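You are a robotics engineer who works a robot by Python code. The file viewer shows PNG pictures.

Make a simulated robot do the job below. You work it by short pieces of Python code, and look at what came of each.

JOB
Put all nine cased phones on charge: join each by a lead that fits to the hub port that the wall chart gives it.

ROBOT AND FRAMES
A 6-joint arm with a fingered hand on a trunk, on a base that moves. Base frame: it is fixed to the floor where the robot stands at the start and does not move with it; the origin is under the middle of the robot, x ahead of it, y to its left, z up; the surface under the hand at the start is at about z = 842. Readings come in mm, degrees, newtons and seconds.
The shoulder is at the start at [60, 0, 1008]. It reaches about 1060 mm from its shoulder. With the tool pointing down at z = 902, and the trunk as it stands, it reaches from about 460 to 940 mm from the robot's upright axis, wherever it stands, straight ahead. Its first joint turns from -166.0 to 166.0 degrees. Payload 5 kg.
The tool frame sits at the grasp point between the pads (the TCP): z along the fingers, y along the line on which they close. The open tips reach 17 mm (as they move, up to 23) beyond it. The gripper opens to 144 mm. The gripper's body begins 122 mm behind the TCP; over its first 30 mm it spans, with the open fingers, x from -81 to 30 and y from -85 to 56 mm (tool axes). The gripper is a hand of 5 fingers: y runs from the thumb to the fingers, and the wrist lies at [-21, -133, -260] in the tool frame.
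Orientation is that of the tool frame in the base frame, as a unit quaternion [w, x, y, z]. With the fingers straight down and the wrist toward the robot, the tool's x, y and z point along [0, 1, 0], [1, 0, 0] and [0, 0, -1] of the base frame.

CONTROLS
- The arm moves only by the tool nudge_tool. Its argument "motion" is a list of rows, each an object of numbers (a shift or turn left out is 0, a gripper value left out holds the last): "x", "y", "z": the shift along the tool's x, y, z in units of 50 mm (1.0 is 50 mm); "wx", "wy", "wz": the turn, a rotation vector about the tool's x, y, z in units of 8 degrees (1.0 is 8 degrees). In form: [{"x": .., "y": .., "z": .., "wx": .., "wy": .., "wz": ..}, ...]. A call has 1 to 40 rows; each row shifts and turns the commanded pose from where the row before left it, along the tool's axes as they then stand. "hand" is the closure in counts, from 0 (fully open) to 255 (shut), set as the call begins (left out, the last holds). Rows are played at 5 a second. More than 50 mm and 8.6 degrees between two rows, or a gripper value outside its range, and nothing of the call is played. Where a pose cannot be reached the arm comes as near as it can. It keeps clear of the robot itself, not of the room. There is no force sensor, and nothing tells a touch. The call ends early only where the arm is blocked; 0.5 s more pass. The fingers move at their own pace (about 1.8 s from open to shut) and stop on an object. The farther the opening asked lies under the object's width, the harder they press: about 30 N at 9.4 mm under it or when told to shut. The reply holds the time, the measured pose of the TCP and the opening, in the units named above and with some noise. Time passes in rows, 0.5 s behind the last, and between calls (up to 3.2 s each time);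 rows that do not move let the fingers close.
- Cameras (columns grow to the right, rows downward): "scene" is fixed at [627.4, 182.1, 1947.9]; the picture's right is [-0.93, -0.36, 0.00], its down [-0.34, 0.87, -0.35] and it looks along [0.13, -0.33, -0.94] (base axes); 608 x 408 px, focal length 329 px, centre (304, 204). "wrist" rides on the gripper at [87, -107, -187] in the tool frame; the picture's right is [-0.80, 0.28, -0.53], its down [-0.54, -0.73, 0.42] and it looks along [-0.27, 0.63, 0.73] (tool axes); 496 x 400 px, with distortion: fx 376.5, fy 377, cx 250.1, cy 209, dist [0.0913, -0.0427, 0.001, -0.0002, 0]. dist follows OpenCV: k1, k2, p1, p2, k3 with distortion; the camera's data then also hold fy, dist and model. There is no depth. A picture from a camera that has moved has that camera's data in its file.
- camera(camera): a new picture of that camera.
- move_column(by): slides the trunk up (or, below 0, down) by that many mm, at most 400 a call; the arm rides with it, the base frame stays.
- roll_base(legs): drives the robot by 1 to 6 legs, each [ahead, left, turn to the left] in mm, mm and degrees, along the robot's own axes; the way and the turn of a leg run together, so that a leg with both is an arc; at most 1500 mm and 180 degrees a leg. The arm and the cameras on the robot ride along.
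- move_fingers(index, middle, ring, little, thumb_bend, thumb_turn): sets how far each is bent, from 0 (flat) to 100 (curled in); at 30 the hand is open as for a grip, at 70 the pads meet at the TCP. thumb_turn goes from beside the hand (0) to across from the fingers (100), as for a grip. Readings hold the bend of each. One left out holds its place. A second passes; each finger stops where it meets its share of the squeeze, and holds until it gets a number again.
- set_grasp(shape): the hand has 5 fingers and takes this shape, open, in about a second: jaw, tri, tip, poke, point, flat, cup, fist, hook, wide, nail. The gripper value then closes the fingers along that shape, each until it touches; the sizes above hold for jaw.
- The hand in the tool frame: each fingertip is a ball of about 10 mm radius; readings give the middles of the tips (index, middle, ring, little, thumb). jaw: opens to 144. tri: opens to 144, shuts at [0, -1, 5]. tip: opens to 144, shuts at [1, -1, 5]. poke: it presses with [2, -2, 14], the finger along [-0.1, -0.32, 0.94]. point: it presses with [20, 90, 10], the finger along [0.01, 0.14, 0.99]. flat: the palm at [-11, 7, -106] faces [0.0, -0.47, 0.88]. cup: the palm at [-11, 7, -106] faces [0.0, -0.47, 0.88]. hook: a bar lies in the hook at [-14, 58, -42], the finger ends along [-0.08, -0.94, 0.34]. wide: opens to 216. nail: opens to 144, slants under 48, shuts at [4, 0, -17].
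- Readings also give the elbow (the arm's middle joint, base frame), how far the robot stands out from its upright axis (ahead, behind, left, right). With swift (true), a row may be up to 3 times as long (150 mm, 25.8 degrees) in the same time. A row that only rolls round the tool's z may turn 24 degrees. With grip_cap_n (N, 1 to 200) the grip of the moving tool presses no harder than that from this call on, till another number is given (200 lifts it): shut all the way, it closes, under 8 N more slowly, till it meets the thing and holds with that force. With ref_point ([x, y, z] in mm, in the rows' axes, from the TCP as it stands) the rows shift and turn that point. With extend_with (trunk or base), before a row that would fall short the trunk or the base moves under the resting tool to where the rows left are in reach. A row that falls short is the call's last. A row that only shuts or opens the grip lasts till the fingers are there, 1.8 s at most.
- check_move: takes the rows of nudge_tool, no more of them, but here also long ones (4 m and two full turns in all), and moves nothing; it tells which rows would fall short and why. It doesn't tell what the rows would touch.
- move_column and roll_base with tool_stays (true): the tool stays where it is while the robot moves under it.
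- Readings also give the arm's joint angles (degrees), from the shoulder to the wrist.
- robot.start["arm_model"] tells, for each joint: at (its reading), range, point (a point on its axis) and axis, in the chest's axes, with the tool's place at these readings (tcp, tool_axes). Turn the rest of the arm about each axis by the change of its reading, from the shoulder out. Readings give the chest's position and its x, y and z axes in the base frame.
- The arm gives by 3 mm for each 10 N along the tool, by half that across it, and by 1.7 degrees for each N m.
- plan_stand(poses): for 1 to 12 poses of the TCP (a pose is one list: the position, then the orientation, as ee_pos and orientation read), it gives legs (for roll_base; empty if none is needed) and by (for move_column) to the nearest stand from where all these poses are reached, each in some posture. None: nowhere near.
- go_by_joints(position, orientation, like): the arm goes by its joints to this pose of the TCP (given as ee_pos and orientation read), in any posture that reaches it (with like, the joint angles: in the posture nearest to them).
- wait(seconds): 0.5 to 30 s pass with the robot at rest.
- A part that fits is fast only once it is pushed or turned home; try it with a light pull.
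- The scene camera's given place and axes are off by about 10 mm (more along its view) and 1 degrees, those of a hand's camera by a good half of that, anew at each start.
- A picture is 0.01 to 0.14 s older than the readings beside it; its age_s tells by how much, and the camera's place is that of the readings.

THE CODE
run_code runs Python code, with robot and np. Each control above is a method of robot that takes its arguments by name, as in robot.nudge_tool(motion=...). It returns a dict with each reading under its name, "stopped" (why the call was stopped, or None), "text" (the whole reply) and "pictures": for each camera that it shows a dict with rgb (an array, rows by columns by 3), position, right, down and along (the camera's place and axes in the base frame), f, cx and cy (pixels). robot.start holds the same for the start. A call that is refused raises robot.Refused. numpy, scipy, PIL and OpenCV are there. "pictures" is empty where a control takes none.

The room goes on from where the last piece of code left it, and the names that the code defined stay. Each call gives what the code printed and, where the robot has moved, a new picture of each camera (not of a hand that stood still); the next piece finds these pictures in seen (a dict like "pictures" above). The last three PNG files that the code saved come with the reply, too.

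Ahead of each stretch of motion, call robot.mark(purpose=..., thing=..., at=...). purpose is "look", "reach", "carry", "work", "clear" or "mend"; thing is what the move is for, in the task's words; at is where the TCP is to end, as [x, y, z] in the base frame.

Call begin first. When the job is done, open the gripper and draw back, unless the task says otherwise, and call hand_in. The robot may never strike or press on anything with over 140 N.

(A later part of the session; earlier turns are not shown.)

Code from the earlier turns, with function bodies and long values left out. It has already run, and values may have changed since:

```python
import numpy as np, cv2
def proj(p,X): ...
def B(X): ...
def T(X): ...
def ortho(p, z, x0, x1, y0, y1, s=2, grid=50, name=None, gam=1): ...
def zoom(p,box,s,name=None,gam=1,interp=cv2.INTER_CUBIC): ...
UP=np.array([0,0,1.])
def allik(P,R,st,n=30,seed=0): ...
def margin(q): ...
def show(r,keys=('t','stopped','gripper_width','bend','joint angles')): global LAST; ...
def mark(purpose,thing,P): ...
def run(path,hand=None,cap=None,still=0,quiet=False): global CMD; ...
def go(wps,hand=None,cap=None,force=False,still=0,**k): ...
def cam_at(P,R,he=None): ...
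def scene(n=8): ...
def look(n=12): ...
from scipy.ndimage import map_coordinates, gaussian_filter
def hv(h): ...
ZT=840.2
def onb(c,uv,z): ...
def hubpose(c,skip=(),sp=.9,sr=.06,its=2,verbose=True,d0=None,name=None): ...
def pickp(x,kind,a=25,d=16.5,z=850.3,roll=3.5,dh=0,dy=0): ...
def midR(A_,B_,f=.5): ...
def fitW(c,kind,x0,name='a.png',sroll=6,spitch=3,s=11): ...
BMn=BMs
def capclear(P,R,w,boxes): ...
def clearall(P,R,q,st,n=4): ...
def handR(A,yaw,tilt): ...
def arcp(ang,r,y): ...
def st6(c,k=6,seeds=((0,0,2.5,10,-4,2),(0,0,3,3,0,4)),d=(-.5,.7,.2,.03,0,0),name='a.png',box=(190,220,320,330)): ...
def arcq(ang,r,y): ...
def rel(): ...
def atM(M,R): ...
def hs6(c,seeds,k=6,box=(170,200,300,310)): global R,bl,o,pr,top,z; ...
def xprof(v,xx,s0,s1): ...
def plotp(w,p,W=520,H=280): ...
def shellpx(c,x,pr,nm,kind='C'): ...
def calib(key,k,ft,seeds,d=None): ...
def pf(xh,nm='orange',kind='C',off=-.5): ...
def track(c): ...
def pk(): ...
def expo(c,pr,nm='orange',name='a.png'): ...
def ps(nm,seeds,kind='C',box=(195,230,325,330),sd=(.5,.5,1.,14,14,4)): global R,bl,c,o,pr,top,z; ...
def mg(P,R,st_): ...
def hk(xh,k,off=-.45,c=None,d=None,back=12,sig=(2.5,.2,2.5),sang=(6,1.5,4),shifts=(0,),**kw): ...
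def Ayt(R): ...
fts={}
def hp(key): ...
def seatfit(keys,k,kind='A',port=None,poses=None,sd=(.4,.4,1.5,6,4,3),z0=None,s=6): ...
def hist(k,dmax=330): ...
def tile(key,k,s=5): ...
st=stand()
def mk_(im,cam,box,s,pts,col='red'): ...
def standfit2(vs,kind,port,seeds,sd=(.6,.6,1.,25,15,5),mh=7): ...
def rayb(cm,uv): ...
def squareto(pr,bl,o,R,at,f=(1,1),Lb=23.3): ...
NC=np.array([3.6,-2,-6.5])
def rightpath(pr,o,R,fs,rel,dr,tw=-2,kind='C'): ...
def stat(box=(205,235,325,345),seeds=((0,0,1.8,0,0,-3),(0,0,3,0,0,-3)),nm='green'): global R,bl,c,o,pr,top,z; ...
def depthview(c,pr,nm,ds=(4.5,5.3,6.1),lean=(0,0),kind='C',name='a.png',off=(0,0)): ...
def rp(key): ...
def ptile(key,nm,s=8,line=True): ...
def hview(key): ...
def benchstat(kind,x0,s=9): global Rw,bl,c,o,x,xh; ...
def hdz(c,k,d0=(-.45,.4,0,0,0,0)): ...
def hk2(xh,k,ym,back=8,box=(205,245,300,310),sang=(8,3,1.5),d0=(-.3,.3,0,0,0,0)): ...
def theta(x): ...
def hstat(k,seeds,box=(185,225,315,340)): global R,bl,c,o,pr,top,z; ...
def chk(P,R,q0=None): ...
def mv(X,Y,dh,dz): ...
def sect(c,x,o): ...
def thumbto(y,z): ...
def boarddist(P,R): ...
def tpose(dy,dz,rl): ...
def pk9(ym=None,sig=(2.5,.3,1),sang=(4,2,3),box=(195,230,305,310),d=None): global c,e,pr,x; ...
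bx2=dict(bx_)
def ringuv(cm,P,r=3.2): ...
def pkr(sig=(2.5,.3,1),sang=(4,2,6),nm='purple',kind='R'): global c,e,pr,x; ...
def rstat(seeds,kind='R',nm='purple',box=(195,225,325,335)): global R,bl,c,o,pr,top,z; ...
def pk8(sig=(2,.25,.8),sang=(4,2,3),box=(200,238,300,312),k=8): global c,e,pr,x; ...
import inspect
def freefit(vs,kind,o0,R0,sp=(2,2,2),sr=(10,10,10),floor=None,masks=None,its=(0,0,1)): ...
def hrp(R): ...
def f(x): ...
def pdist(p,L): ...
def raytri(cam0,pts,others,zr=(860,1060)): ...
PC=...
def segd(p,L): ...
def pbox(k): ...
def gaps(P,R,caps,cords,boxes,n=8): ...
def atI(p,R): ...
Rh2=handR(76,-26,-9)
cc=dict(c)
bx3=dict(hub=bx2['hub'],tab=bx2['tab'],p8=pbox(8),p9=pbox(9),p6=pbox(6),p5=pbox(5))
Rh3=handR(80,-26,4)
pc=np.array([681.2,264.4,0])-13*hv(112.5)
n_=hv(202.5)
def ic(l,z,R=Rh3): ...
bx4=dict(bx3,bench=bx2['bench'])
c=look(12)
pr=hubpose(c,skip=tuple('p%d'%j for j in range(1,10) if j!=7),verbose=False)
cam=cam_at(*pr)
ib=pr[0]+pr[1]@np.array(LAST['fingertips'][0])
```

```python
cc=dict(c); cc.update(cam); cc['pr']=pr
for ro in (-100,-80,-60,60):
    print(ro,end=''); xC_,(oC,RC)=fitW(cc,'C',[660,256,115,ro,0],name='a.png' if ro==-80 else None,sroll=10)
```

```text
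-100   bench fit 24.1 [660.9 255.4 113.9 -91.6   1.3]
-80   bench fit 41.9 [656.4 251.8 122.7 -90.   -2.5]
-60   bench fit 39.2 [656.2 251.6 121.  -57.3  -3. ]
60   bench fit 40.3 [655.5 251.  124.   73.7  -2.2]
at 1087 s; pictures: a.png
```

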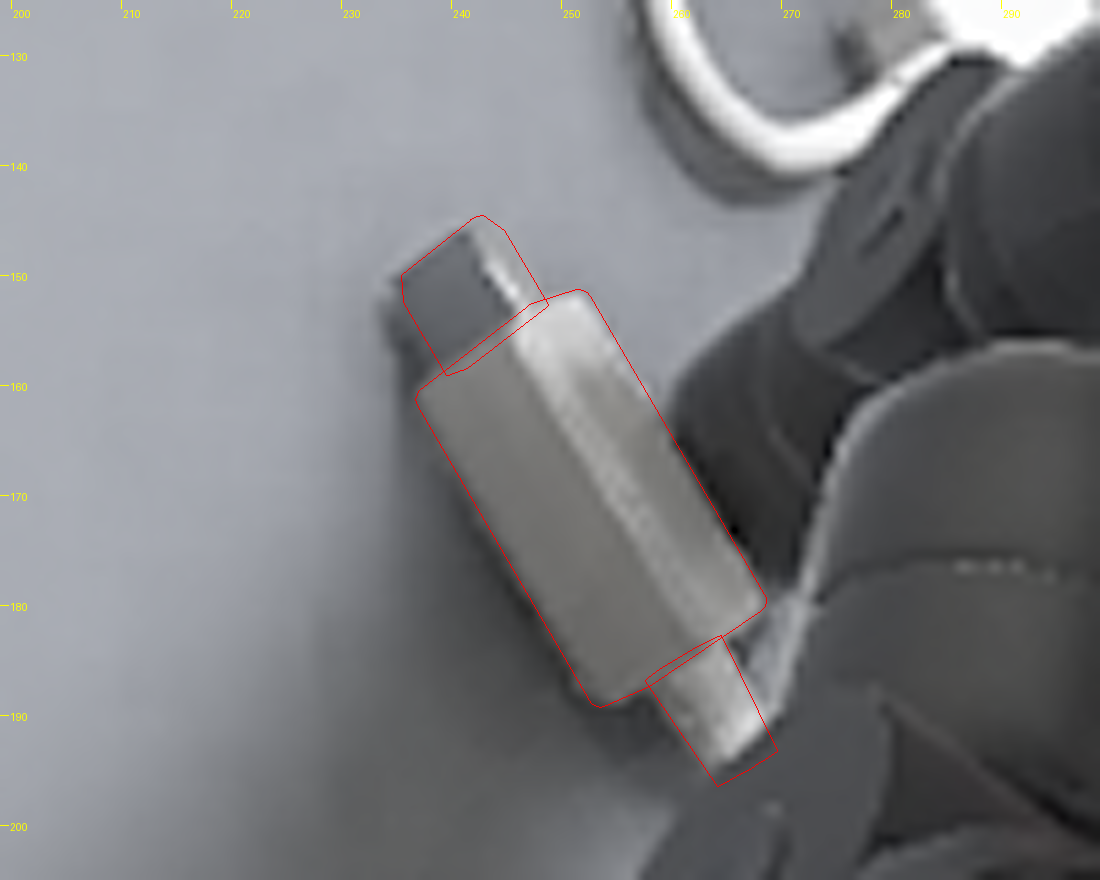

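```python
pc=np.array([656.4,251.8,0])-13*hv(122.7); n_=hv(212.7)
mark('work','USB-C plug of the black phone\'s lead: lay it flat',ic(11,853)[0])
go([ic(-15,860),ic(-10,866),ic(-1,865)],v=10,force=True)
run([ic(l,ZT+z-3.6) for l,z in[(-.5,25),(0,22.5),(0.5,22),(3,22.3),(6,22.3),(9,21.3),(11,19.5),(11.5,17.5),(11.5,16.3)]],still=1)
c=look(12); pr=c['pr']; ib=pr[0]+pr[1]@np.array(LAST['fingertips'][0]); print(ib.round(1),(pc+n_*11.5).round(1))
zoom(c,(220,110,340,230),7,'a.png',gam=.7)
```

```text
sim: rows 5 err 0.0 jump 1 margin 51 q5 64..65 clear 43 ('knuckle', 'table') q [  75.   41.    0.   96. -108.  -65.   58.]
TCP [640.7 150.7 863.3] t=1088.6 stopped=None gripper_width=43.0 bend=[28.0, 100.0, 100.0, 100.0, 100.0, 89.0] joint angles=[75.5, 41.2, 0.0, 95.7, -108.3, -65.7, 58.3]
   meas-cmd [-0.9 -1.6  1. ] [0.06 0.02 0.23]
TCP [630.5 145.5 853.4] t=1090.9 stopped=None gripper_width=43.6 bend=[27.0, 100.0, 100.0, 100.0, 100.0, 89.0] joint angles=[76.8, 42.1, 0.0, 96.2, -107.6, -66.2, 56.3]
   meas-cmd [-0.5 -0.   3.2] [ 0.75 -0.14  0.39]
W524 pose-cmd [-0.8 -0.4  4. ] [ 0.71 -0.13  0.33] fk-cmd [ 0.7 -0.6  5.4]
[653.7 233.8 858.4] [653.7 234.6   0. ]
at 1091 s; pictures: scene, wrist, a.png
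```

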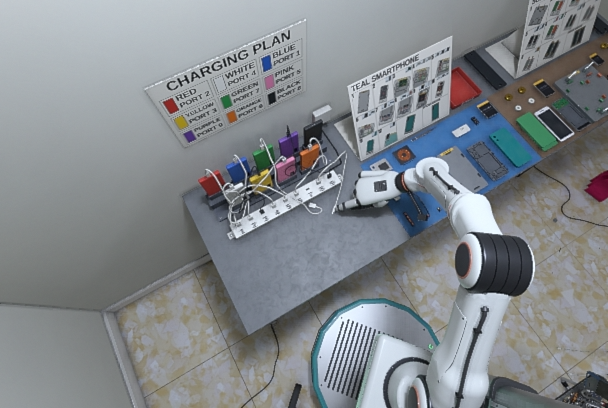

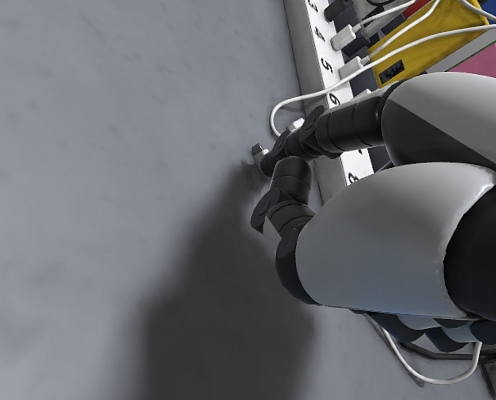

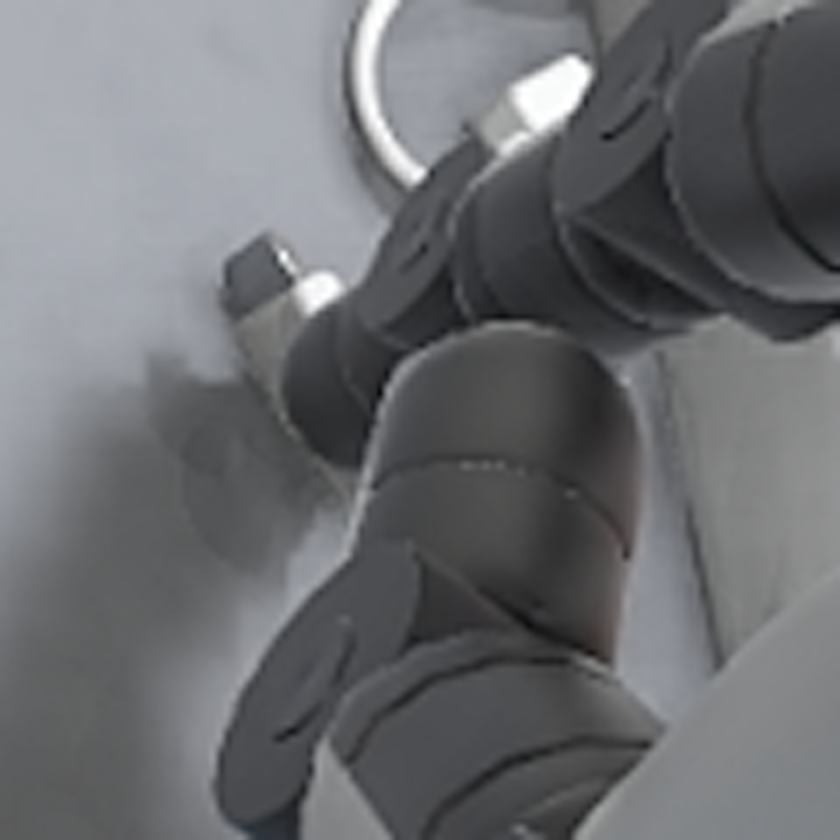

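```python
print(LAST['fingertips'][0],LAST['bend'])
for ro in (-110,-90,-70):
    print(ro,end=''); xC_,(oC,RC)=fitW(c,'C',[655,251,125,ro,0],name='a.png' if ro==-90 else None,sroll=10,s=12)
print(RC.T@(ib-oC)); zoom(c,(235,130,285,190),16,'b.png',gam=.6)
```

```text
[19.1, 89.8, -0.1] [27.0, 100.0, 100.0, 100.0, 100.0, 89.0]
-110   bench fit 20.6 [ 653.2  250.   124.2 -105.2    0.2]
-90   bench fit 22.7 [653.8 250.6 126.5 -95.9  -0.8]
-70   bench fit 22.1 [653.9 250.5 123.1 -70.8  -0. ]
[-13.88   8.01 -12.57]
at 1091 s; pictures: a.png, b.png
```

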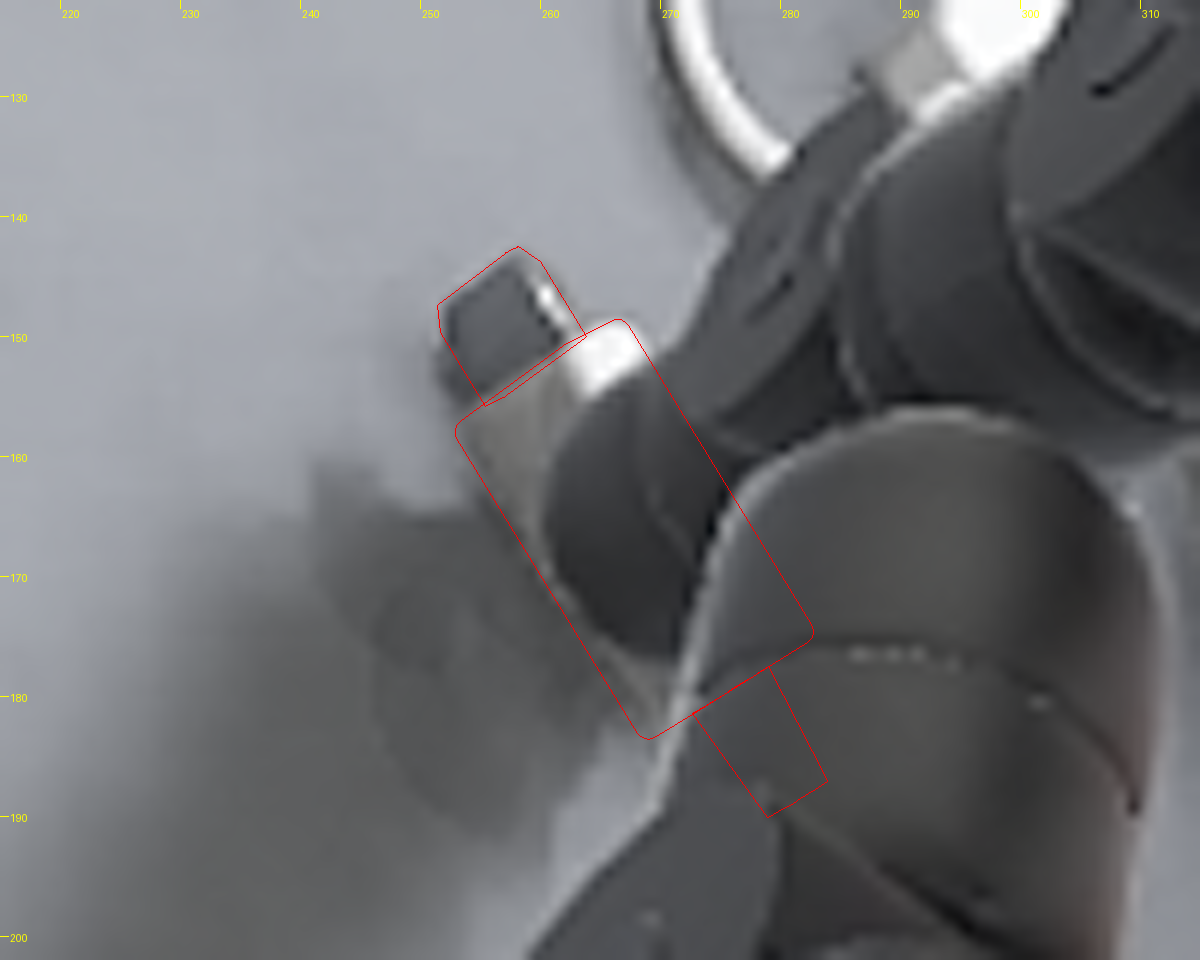

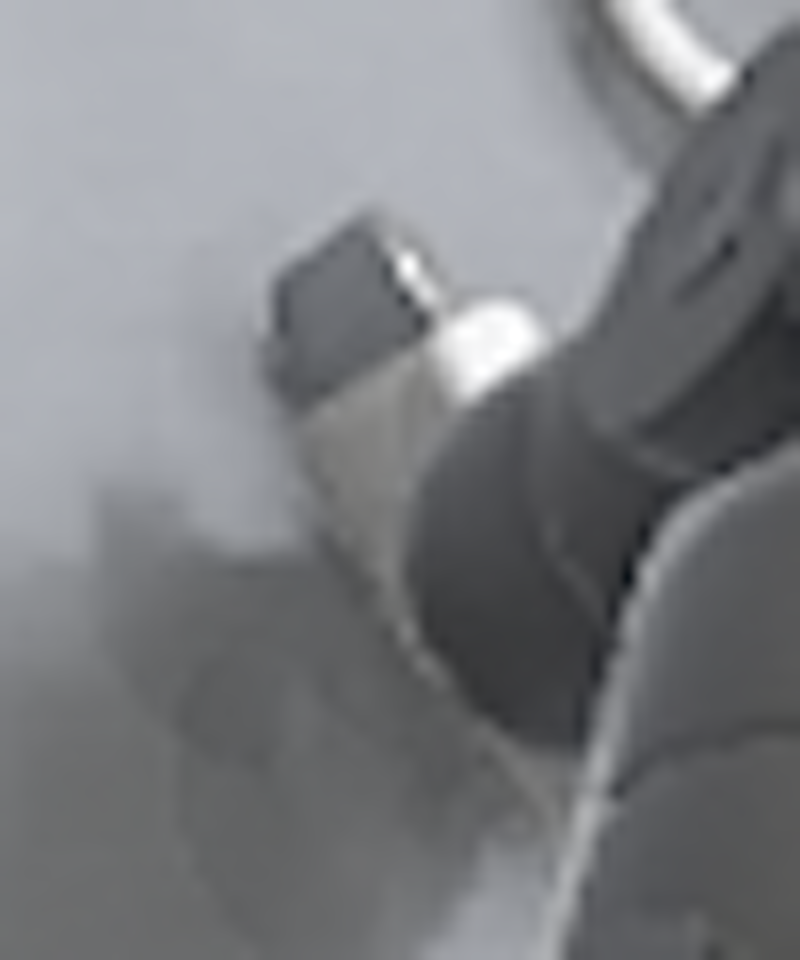

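```python
run([ic(l,ZT+z-3.6) for l,z in[(12.5,15.8),(14,15.4),(16,14.8),(18,13.8),(20,12.8),(23,12.5),(28,14),(31,17)]],still=1)
c=look(12); pr=c['pr']; ib=pr[0]+pr[1]@np.array(LAST['fingertips'][0]); print(ib.round(1))
zoom(c,(220,110,340,230),7,'a.png',gam=.7)
```

```text
TCP [613.6 134.7 853.1] t=1093.0 stopped=None gripper_width=44.1 bend=[27.0, 100.0, 100.0, 100.0, 100.0, 89.0] joint angles=[78.4, 41.1, 0.0, 97.9, -108.5, -66.1, 55.0]
   meas-cmd [-1.  -0.3  2.2] [-0.09  0.13  0.47]
W525 pose-cmd [-1.1 -1.2  2.7] [-0.07  0.1   0.39] fk-cmd [ 0.4 -0.3  3.9]
[636.9 222.5 856.5]
at 1093 s; pictures: scene, wrist, a.png
```

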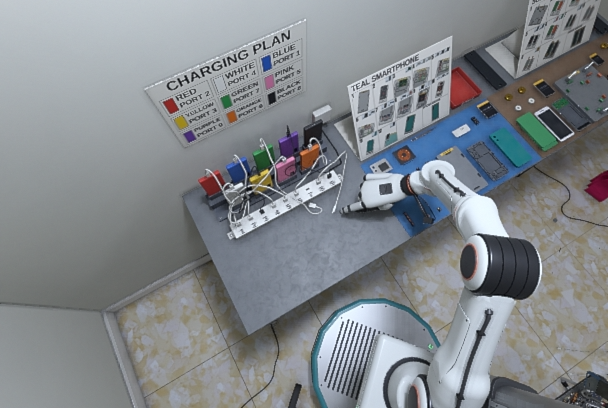

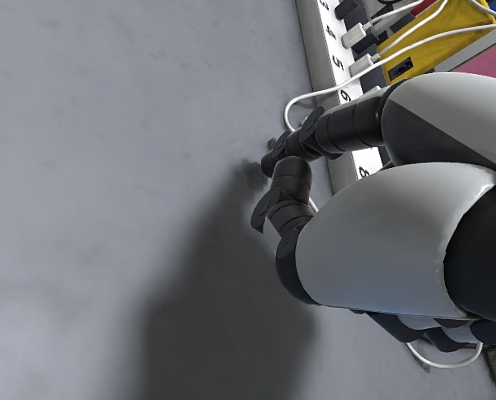

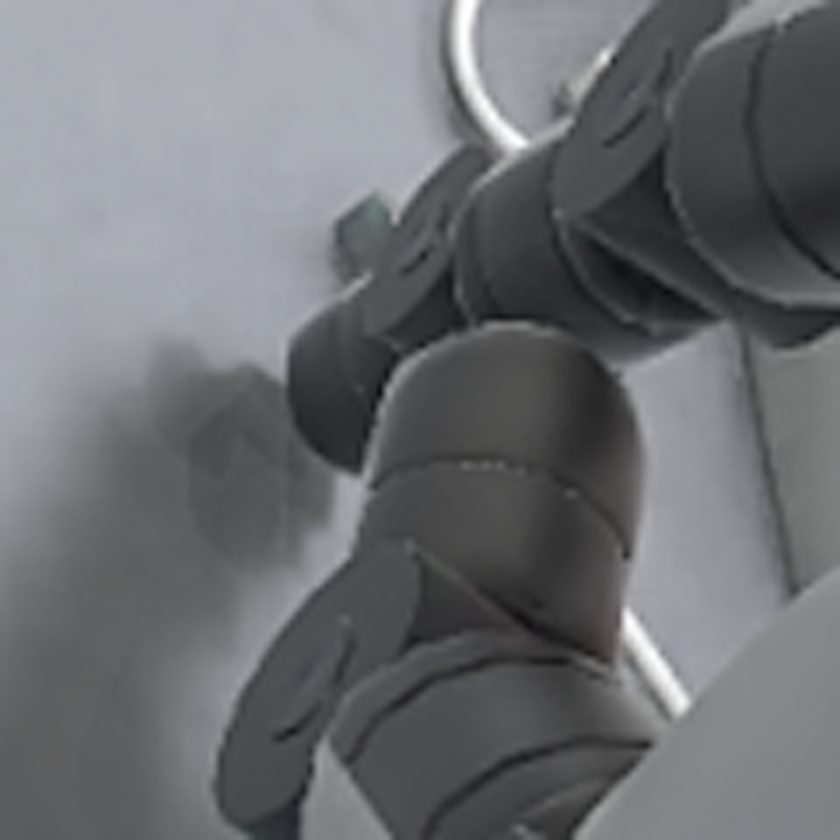

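```python
mark('reach','the green phone\'s lead: its hub plug on the bench',atI((712,299,878),Rh3)[0])
go([atI((640,226,872),Rh3),atI((672,258,884),Rh3),atI((712,299,878),Rh3)],v=22,force=True)
c=look(12); pr=hubpose(c,skip=tuple('p%d'%j for j in range(1,10) if j!=7),verbose=False); cam=cam_at(*pr); ib=pr[0]+pr[1]@np.array(LAST['fingertips'][0]); print(ib.round(1))
cc=dict(c); cc.update(cam); cc['pr']=pr
for ro in (-90,-45,0,45):
    print(ro,end=''); xC_,(oC,RC)=fitW(cc,'C',[653,250,126,ro,0],name=None,sroll=12)
m=proj(cam,B(oC-RC[:,0]*12)).astype(int); zoom(c,(m[0]-40,m[1]-40,m[0]+40,m[1]+40),11,'a.png',gam=.7)
```

```text
sim: rows 8 err 0.0 jump 2 margin 49 q5 62..67 clear 47 ('knuckle', 'hub') q [  68.   41.    0.   94. -107.  -62.   63.]
TCP [687.4 209.3 877.8] t=1095.0 stopped=None gripper_width=44.1 bend=[27.0, 100.0, 100.0, 100.0, 100.0, 89.0] joint angles=[68.0, 40.8, 0.0, 94.1, -107.7, -62.0, 63.0]
   meas-cmd [-1.9 -0.6  2.5] [-0.09  0.13  0.47]
W526 pose-cmd [-2.  -0.9  1.9] [-0.1   0.14  0.38] fk-cmd [-1.9 -0.2  2.6]
[710.5 298.4 880.4]
-90   bench fit 65.1 [655.1 251.3 128.2 -97.3  -2. ]
-45   bench fit 62.1 [655.6 251.7 128.3 -86.7  -0.2]
0   bench fit 38.2 [654.  250.7 124.5   2.4   2.2]
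45   bench fit 42.6 [652.6 249.5 125.4  54.7   0. ]
at 1095 s; pictures: scene, wrist, a.png
```

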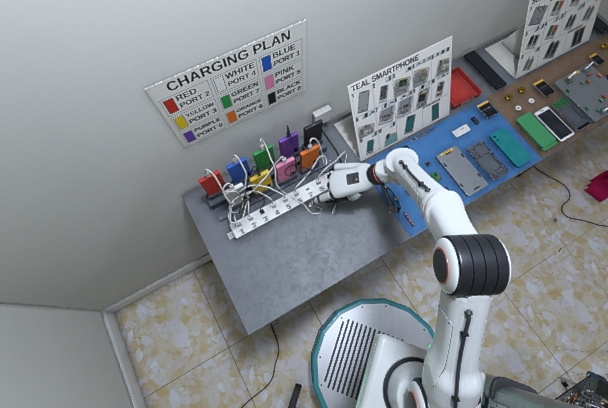

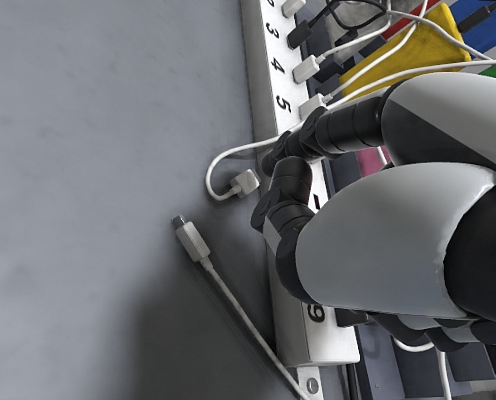

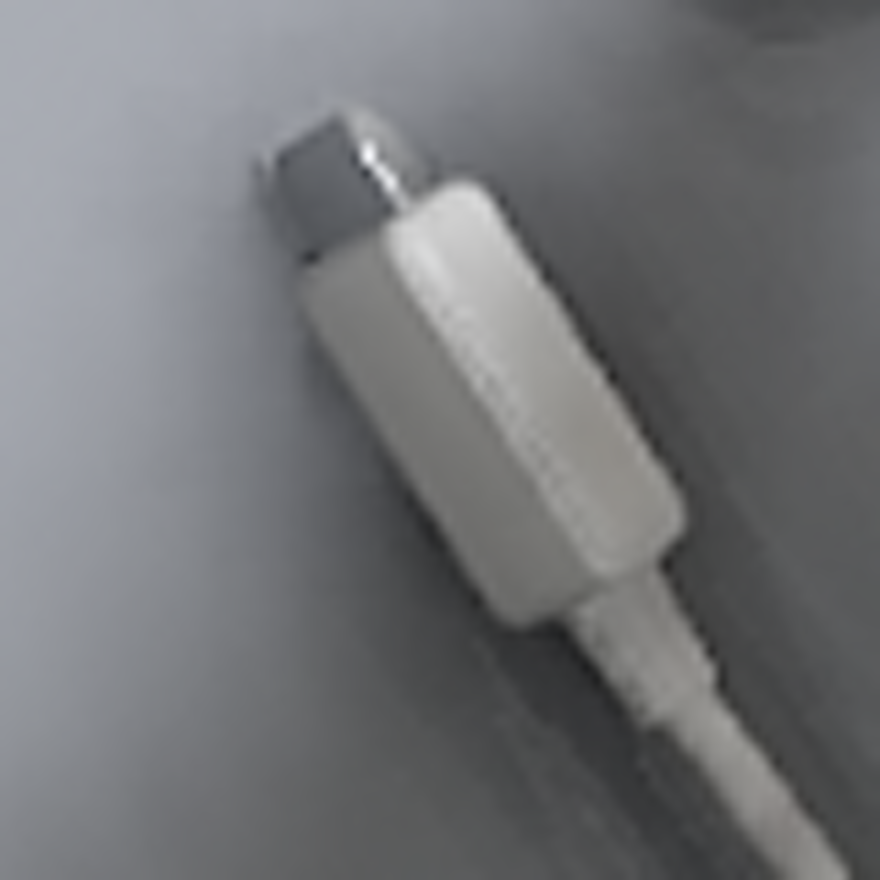

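```python
pc=np.array([655.2,251.4,0])-16*hv(128.2); n_=hv(200)
mark('work','USB-C plug of the black phone\'s lead: slide it clear of the hub',ic(12,852)[0])
go([ic(-22,876),ic(-18,862),ic(-16,852.5)],v=18,force=True)
go([ic(11,852.5)],v=8,force=True)
go([ic(7,858),ic(0,885)],v=14,force=True)
c=look(12); pr=hubpose(c,skip=tuple('p%d'%j for j in range(1,10) if j!=7),verbose=False); cam=cam_at(*pr); cc=dict(c); cc.update(cam); cc['pr']=pr
ortho(dict(cam,rgb=c['rgb']),846,590,740,170,330,5,20,'a.png',.7)
```

```text
sim: rows 7 err 0.0 jump 2 margin 53 q5 62..65 clear 41 ('curl2', 'hub') q [  74.   44.    0.   93. -108.  -64.   58.]
TCP [656.  152.5 850.9] t=1096.7 stopped=None gripper_width=44.1 bend=[27.0, 100.0, 100.0, 100.0, 100.0, 89.0] joint angles=[74.3, 44.1, 0.0, 92.7, -108.1, -65.0, 58.7]
   meas-cmd [-1.4 -2.7  1.1] [-0.08  0.01  0.47]
  sim: rows 6 err 0.0 jump 1 margin 50 q5 64..65 clear 41 ('knuckle', 'table') q [  76.   42.    0.   97. -108.  -65.   56.]
TCP [630.4 146.3 853. ] t=1098.2 stopped=None gripper_width=44.1 bend=[27.0, 100.0, 100.0, 100.0, 100.0, 89.0] joint angles=[76.4, 42.1, 0.0, 96.4, -108.1, -65.2, 56.2]
   meas-cmd [-1.6  0.4  3.2] [-0.08  0.01  0.47]
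  sim: rows 5 err 0.0 jump 2 margin 51 q5 65..67 clear 44 ('knuckle', 'table') q [  75.   39.    0.   96. -109.  -67.   61.]
TCP [642.5 149.5 883.4] t=1099.7 stopped=None gripper_width=44.1 bend=[27.0, 100.0, 100.0, 100.0, 100.0, 89.0] joint angles=[75.5, 39.4, 0.0, 95.5, -109.0, -67.1, 60.7]
   meas-cmd [ 0.1 -0.2  1.1] [-0.09  0.24  0.37]
W527 pose-cmd [-0.4 -0.3  2.2] [-0.08  0.17  0.35] fk-cmd [ 0.  -0.2  2.1]
at 1100 s; pictures: scene, wrist, a.png
```

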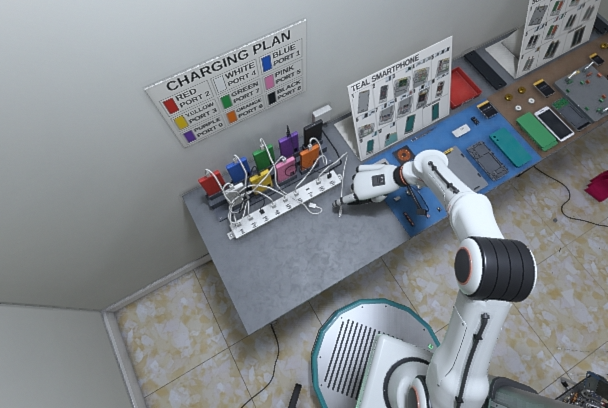

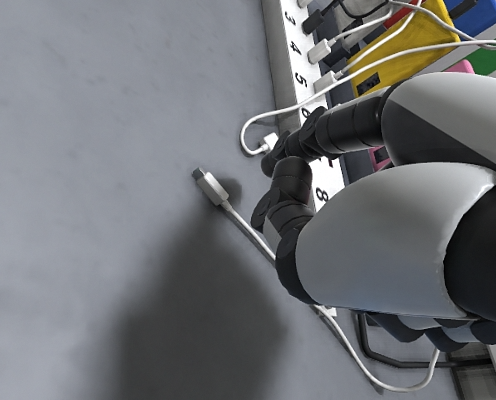

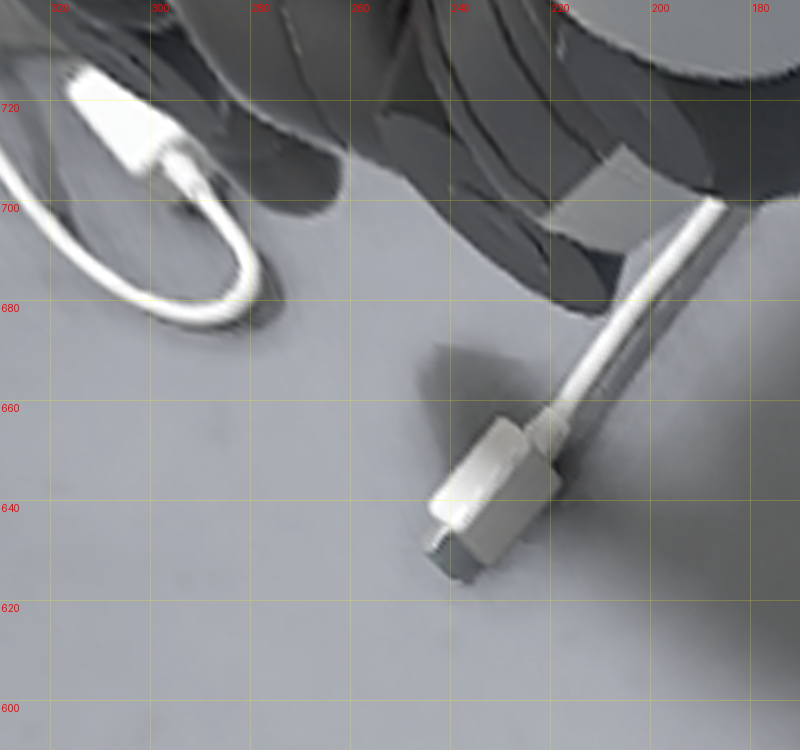

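```python
for ro in (-100,-80):
    xC,(oC,RC)=fitW(cc,'C',[633,237,138,ro,0],name='a.png',sroll=10)
P,R=pickp(xC,'C',a=28,roll=3.5); print(P.round(1),capclear(P+R[:,1]*3,R,20,bx3),chk(P,R))
print(NC,BMn,fts[20],fts[12])
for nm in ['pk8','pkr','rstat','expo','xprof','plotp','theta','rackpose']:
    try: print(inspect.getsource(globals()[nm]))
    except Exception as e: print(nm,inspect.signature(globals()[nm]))
```

```text
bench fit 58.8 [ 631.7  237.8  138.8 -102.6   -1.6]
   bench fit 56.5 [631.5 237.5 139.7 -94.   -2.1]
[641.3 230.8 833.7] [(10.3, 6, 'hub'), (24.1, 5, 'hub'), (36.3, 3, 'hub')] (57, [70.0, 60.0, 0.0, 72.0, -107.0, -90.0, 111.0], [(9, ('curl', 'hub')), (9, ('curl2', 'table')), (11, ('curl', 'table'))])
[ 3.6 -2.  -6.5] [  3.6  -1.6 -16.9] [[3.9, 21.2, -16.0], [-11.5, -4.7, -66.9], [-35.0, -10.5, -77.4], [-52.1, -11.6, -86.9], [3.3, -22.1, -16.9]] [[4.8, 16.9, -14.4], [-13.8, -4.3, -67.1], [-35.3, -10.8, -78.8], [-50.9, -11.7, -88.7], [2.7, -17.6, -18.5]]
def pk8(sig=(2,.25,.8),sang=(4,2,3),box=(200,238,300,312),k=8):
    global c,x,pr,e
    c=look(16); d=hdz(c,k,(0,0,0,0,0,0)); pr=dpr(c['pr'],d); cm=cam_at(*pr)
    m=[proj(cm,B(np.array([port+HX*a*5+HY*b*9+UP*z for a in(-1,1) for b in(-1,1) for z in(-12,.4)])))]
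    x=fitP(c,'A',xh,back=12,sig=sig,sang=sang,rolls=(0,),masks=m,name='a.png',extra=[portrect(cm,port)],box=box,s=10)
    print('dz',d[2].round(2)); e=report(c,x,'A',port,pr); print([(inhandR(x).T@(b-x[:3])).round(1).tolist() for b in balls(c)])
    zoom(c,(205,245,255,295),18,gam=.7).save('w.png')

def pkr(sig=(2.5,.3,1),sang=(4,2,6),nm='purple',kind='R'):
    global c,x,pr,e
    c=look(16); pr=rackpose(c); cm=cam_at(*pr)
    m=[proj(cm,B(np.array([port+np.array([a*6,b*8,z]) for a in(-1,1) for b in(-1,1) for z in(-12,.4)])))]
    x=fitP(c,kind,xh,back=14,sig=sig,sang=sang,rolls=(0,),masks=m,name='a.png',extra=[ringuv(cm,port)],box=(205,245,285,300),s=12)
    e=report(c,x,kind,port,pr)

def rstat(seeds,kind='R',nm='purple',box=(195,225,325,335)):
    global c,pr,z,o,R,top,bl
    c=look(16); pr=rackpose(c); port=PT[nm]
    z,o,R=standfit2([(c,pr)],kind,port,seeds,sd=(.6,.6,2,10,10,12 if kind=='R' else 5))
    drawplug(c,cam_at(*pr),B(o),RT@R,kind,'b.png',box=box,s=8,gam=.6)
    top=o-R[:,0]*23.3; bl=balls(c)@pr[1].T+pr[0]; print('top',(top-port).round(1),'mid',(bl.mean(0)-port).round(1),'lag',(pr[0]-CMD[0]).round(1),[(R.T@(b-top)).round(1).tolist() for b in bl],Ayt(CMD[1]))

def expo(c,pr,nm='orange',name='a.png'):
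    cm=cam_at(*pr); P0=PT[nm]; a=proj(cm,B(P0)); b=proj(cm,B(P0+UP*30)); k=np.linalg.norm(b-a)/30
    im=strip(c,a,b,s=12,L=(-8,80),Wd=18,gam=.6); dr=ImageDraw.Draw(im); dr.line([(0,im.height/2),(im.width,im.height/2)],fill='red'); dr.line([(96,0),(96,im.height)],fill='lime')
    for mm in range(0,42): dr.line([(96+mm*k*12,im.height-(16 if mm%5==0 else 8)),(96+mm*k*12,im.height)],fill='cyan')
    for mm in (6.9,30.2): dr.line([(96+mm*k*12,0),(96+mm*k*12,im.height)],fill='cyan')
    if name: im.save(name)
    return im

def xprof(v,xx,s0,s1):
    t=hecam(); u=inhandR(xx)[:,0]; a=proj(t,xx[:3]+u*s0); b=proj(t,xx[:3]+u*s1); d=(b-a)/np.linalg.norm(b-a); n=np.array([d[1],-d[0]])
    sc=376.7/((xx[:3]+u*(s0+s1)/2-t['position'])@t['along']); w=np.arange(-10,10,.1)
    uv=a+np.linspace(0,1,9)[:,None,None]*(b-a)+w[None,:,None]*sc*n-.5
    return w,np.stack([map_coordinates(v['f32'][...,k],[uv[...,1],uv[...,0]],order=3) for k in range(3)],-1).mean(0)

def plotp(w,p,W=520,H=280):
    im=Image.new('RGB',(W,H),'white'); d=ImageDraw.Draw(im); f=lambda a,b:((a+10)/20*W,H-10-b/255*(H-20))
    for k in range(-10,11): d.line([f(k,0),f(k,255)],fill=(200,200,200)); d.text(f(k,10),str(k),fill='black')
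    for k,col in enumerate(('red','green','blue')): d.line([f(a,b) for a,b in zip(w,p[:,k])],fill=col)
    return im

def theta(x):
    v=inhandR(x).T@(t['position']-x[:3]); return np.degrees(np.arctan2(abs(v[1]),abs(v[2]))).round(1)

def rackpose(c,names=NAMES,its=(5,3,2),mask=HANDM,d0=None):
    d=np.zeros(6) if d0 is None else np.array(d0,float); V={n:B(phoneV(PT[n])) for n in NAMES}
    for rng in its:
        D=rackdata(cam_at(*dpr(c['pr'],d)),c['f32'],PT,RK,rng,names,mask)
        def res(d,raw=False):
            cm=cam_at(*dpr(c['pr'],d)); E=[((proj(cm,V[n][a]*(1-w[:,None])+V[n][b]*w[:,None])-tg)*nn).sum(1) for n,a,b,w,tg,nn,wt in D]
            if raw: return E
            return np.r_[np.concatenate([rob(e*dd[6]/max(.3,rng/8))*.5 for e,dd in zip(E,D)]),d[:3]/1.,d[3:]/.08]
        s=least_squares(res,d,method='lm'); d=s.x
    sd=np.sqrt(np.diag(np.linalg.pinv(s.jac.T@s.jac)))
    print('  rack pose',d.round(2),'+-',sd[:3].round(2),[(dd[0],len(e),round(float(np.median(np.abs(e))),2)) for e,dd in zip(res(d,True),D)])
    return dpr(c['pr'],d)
at 1100 s; pictures: a.png
```

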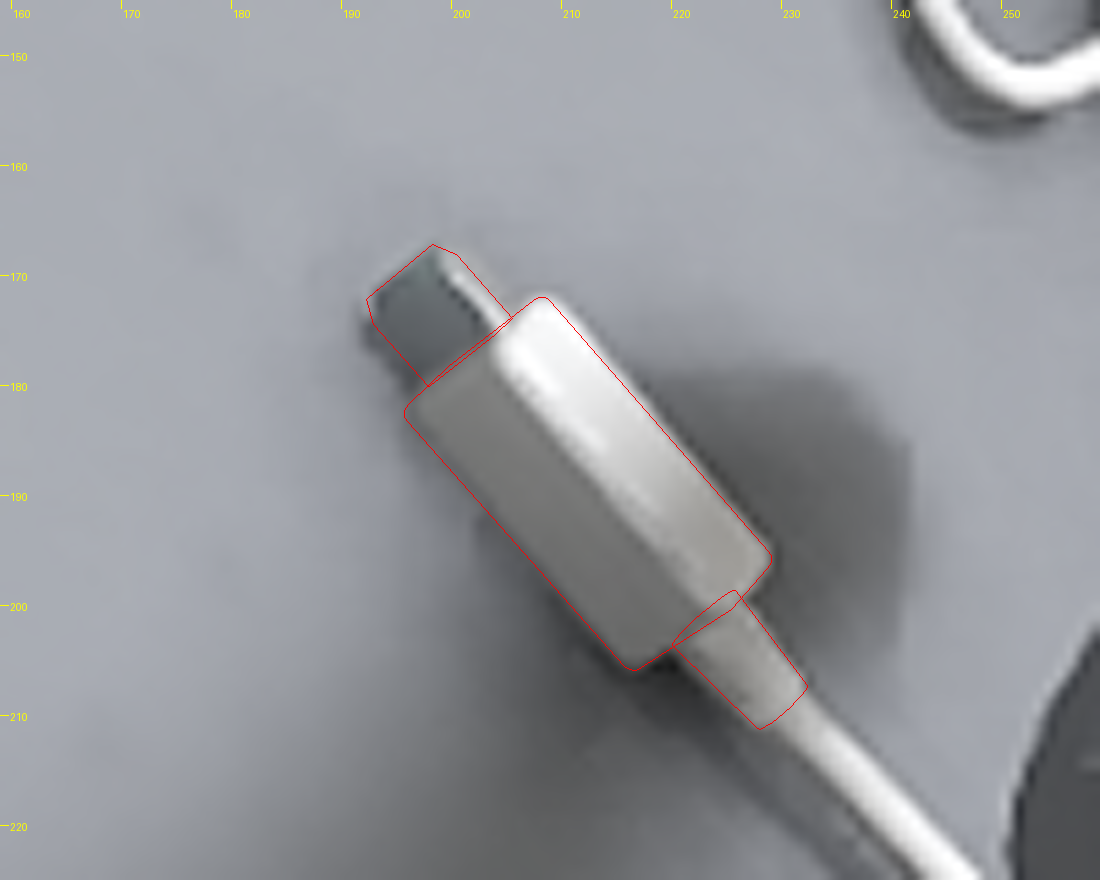

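```python
def bprof(c,cam,o,R,u0=-18,u1=-6):
    C=T(cam['position']); ax=R[:,0]; m=o+ax*(u0+u1)/2; v=C-m; v-=ax*(v@ax); v/=np.linalg.norm(v); n=np.cross(ax,v)
    if n[2]<0: n=-n
    w=np.arange(-10,10,.1); Pp=o+np.linspace(u0,u1,15)[:,None,None]*ax+w[None,:,None]*n; uv=proj(cam,B(Pp))-.5
    print('view elevation',np.degrees(np.arcsin(v[2])).round(1))
    return w,np.stack([map_coordinates(c['f32'][...,k],[uv[...,1],uv[...,0]],order=3) for k in range(3)],-1).mean(0)
w,p=bprof(c,cam,oC,RC); plotp(w,p,900,400).save('a.png')
for el in (35,40,45,50,55,60): print(el,round(12*np.cos(np.radians(el)),1),round(6.5*np.sin(np.radians(el)),1))
```

```text
view elevation 43.2
35 9.8 3.7
40 9.2 4.2
45 8.5 4.6
50 7.7 5.0
55 6.9 5.3
60 6.0 5.6
at 1100 s; pictures: a.png
```

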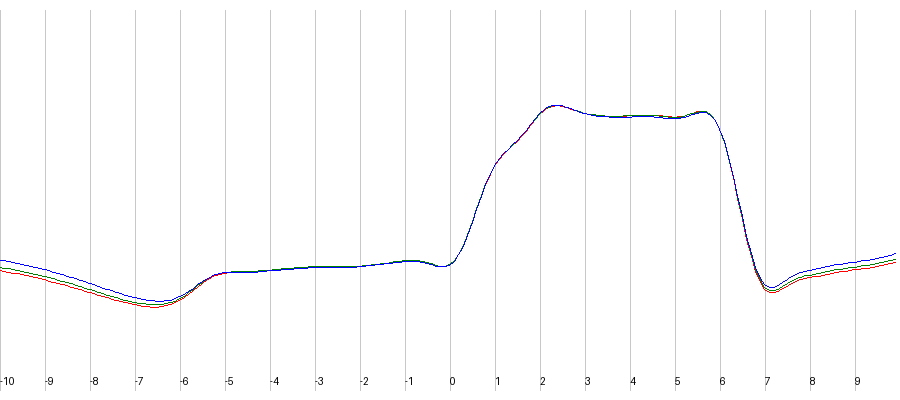

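```python
s=scene(12)
q1=onb(cam,(240,223),845); q2=onb(cam,(256,240),845); print(q1.round(1),q2.round(1))
a_=c['f32'].mean(2)
def ridge(cam,a_,p0,n,z):
    w=np.arange(-8,8,.1); Pp=np.r_[p0[:2],z]+w[:,None]*n; uv=proj(cam,B(Pp))-.5; v=map_coordinates(a_,[uv[:,1],uv[:,0]],order=1); v=np.maximum(v-(v.max()+np.median(v))/2,0); return Pp[0]+(v@(w+8))/v.sum()*n
for z in (842.5,845,848):
    print(z,ridge(cam,a_,np.array([682,203]),hv(233),z).round(1),ridge(s,s['f32'].mean(2),np.array([682,203]),hv(233),z).round(1))
```

```text
[666.5 209.6 845. ] [681.7 198.8 845. ]
842.5 [683.6 205.2 842.5] [685.  206.9 842.5]
845 [682.  203.1 845. ] [685.1 207.1 845. ]
848 [680.2 200.5 848. ] [685.2 207.3 848. ]
at 1100 s; pictures: none, as the robot has not moved
```

```python
pc=np.array([683.5,205,0.]); n_=hv(233)
mark('work','USB-C plug of the black phone\'s lead: roll it flat by its cord',ic(-14,849)[0])
go([ic(4,868),ic(4,855),ic(4,849)],v=14,force=True)
run([ic(l,z) for l,z in[(3,848.8),(0,849.2),(-3,849.6),(-6,849.6),(-9,849.3),(-12,849),(-14,848.8)]],still=1)
c=look(8); zoom(c,(170,80,330,240),5,'a.png',gam=.7)
```

```text
sim: rows 7 err 0.0 jump 3 margin 52 q5 67..70 clear 37 ('knuckle', 'table') q [  77.   48.    0.   87. -109.  -69.   61.]
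TCP [658.4 110.5 848.8] t=1101.4 stopped=None gripper_width=44.3 bend=[27.0, 100.0, 100.0, 100.0, 100.0, 89.0] joint angles=[77.4, 47.6, 0.0, 86.5, -109.5, -69.2, 61.1]
   meas-cmd [-0.  -2.1  2.5] [0.15 0.03 0.49]
TCP [669.2 126.5 849.1] t=1103.1 stopped=None gripper_width=44.0 bend=[27.0, 100.0, 100.0, 100.0, 100.0, 89.0] joint angles=[75.8, 47.6, 0.0, 86.6, -109.1, -68.1, 61.5]
   meas-cmd [ 0.  -0.6  3. ] [0.15 0.03 0.49]
W528 pose-cmd [-0.5 -0.4  3.1] [0.14 0.05 0.4 ] fk-cmd [-0.  -0.6  3.8]
at 1103 s; pictures: scene, wrist, a.png
```

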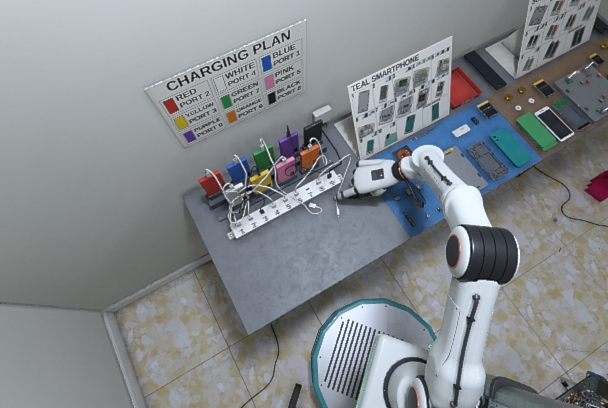

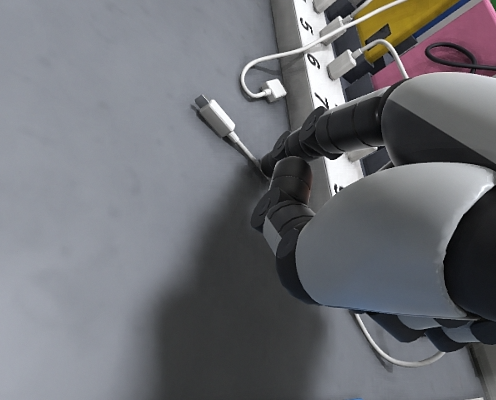

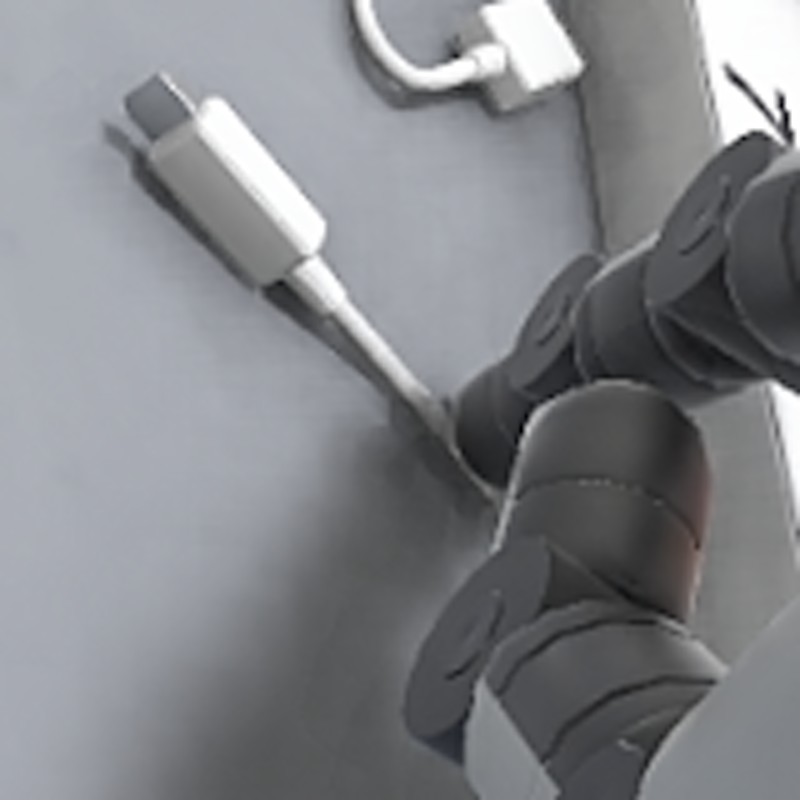

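```python
for ro in (-90,): xq,_=fitW(c,'C',[637,246,142,ro,8],name=None,sroll=20,spitch=6)
go([ic(-14,858),ic(-14,875)],v=12,force=True)
c=look(10); zoom(c,(150,100,310,260),5,'a.png',gam=.7)
for ro in (-90,-45,0,45): xq,_=fitW(c,'C',[637,246,142,ro,0],name=None,sroll=15)
```

```text
bench fit 59.9 [637.9 244.6 142.5 -97.9   2.6]
  sim: rows 5 err 0.0 jump 1 margin 54 q5 67..69 clear 37 ('curl2', 'hub') q [  76.   45.    0.   87. -110.  -69.   64.]
TCP [669.7 125.1 874.1] t=1104.5 stopped=None gripper_width=44.0 bend=[27.0, 100.0, 100.0, 100.0, 100.0, 89.0] joint angles=[75.7, 44.9, 0.0, 87.0, -109.8, -69.5, 64.1]
   meas-cmd [ 0.5 -2.   1.8] [-0.09  0.24  0.37]
W529 pose-cmd [ 0.3 -1.5  2.4] [-0.1   0.17  0.36] fk-cmd [ 0.7 -0.8  3.5]
   bench fit 63.5 [636.7 245.1 145.  -92.   -1.9]
   bench fit 64.6 [637.2 245.8 143.  -35.3  -2.3]
   bench fit 47.8 [636.  244.1 139.4  40.6   0.2]
   bench fit 51.4 [639.2 248.4 145.1  11.    1.5]
at 1105 s; pictures: scene, wrist, a.png
```

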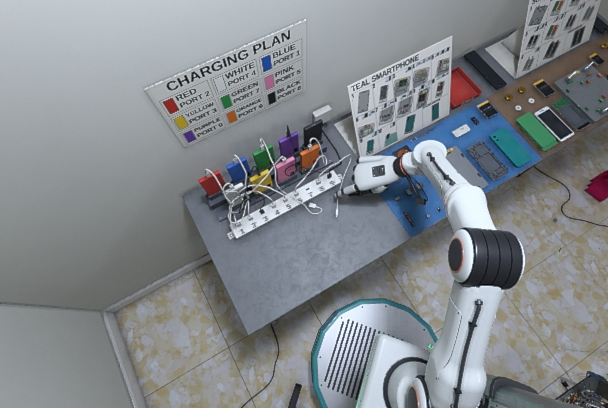

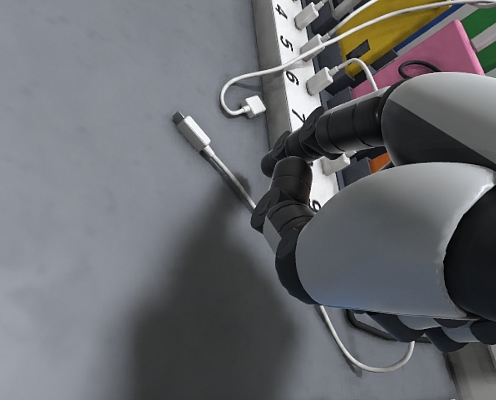

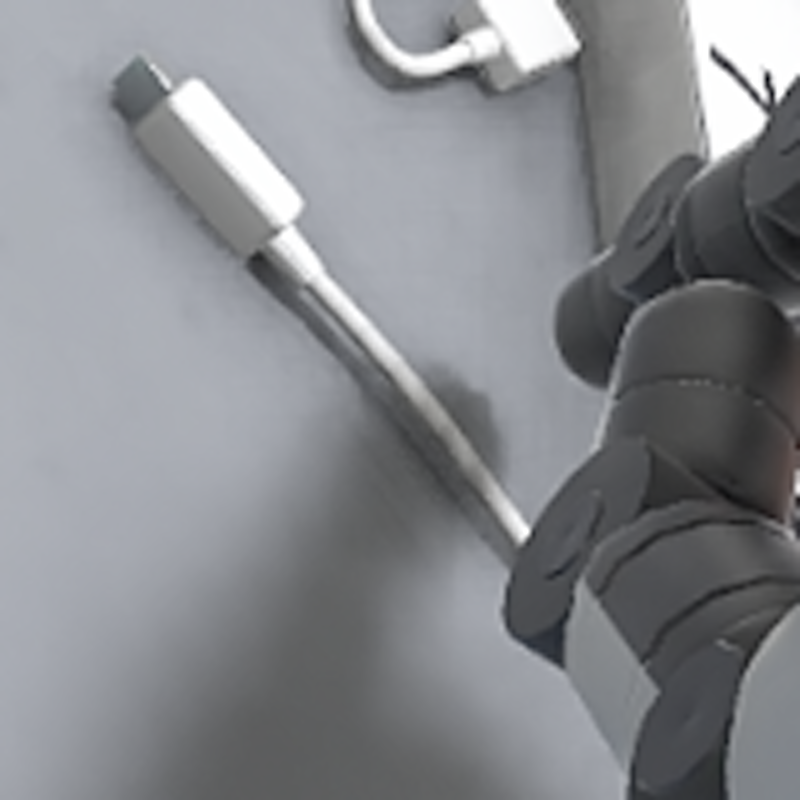

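```python
a_=c['f32'].mean(2); pc=ridge(c,a_,np.array([676,221]),hv(233),843.5); print(pc.round(1),ridge(c,a_,np.array([688,212]),hv(233),843).round(1)); pc[2]=0
mark('work','USB-C plug of the black phone\'s lead: roll it flat by its cord',ic(7,849)[0])
go([ic(-2,862),ic(-2,854),ic(-2,849.3)],v=12,force=True)
run([ic(l,z) for l,z in[(-1,849.2),(1.5,849.3),(4,849.3),(6,849.2),(7,849.2)]],still=1)
c=look(8); zoom(c,(170,80,330,240),5,'a.png',gam=.7)
```

```text
[677.4 222.9 843.5] [689.3 213.8 843. ]
  sim: rows 5 err 0.0 jump 2 margin 55 q5 66..69 clear 38 ('knuckle', 'table') q [  76.   46.    0.   91. -108.  -66.   59.]
TCP [655.4 135.  847.6] t=1105.8 stopped=None gripper_width=44.0 bend=[27.0, 100.0, 100.0, 100.0, 100.0, 89.0] joint angles=[75.9, 45.6, 0.0, 90.5, -108.7, -66.6, 59.3]
   meas-cmd [-0.5 -0.4  1. ] [0.03 0.14 0.38]
TCP [651.  128.1 849.7] t=1107.2 stopped=None gripper_width=44.1 bend=[27.0, 100.0, 100.0, 100.0, 100.0, 89.0] joint angles=[76.8, 45.6, 0.0, 90.4, -108.9, -67.3, 59.1]
   meas-cmd [ 0.5 -0.1  3.2] [0.03 0.14 0.38]
W530 pose-cmd [ 0.1 -1.1  2.5] [0.01 0.13 0.3 ] fk-cmd [-0.  -1.   3.2]
at 1107 s; pictures: scene, wrist, a.png
```

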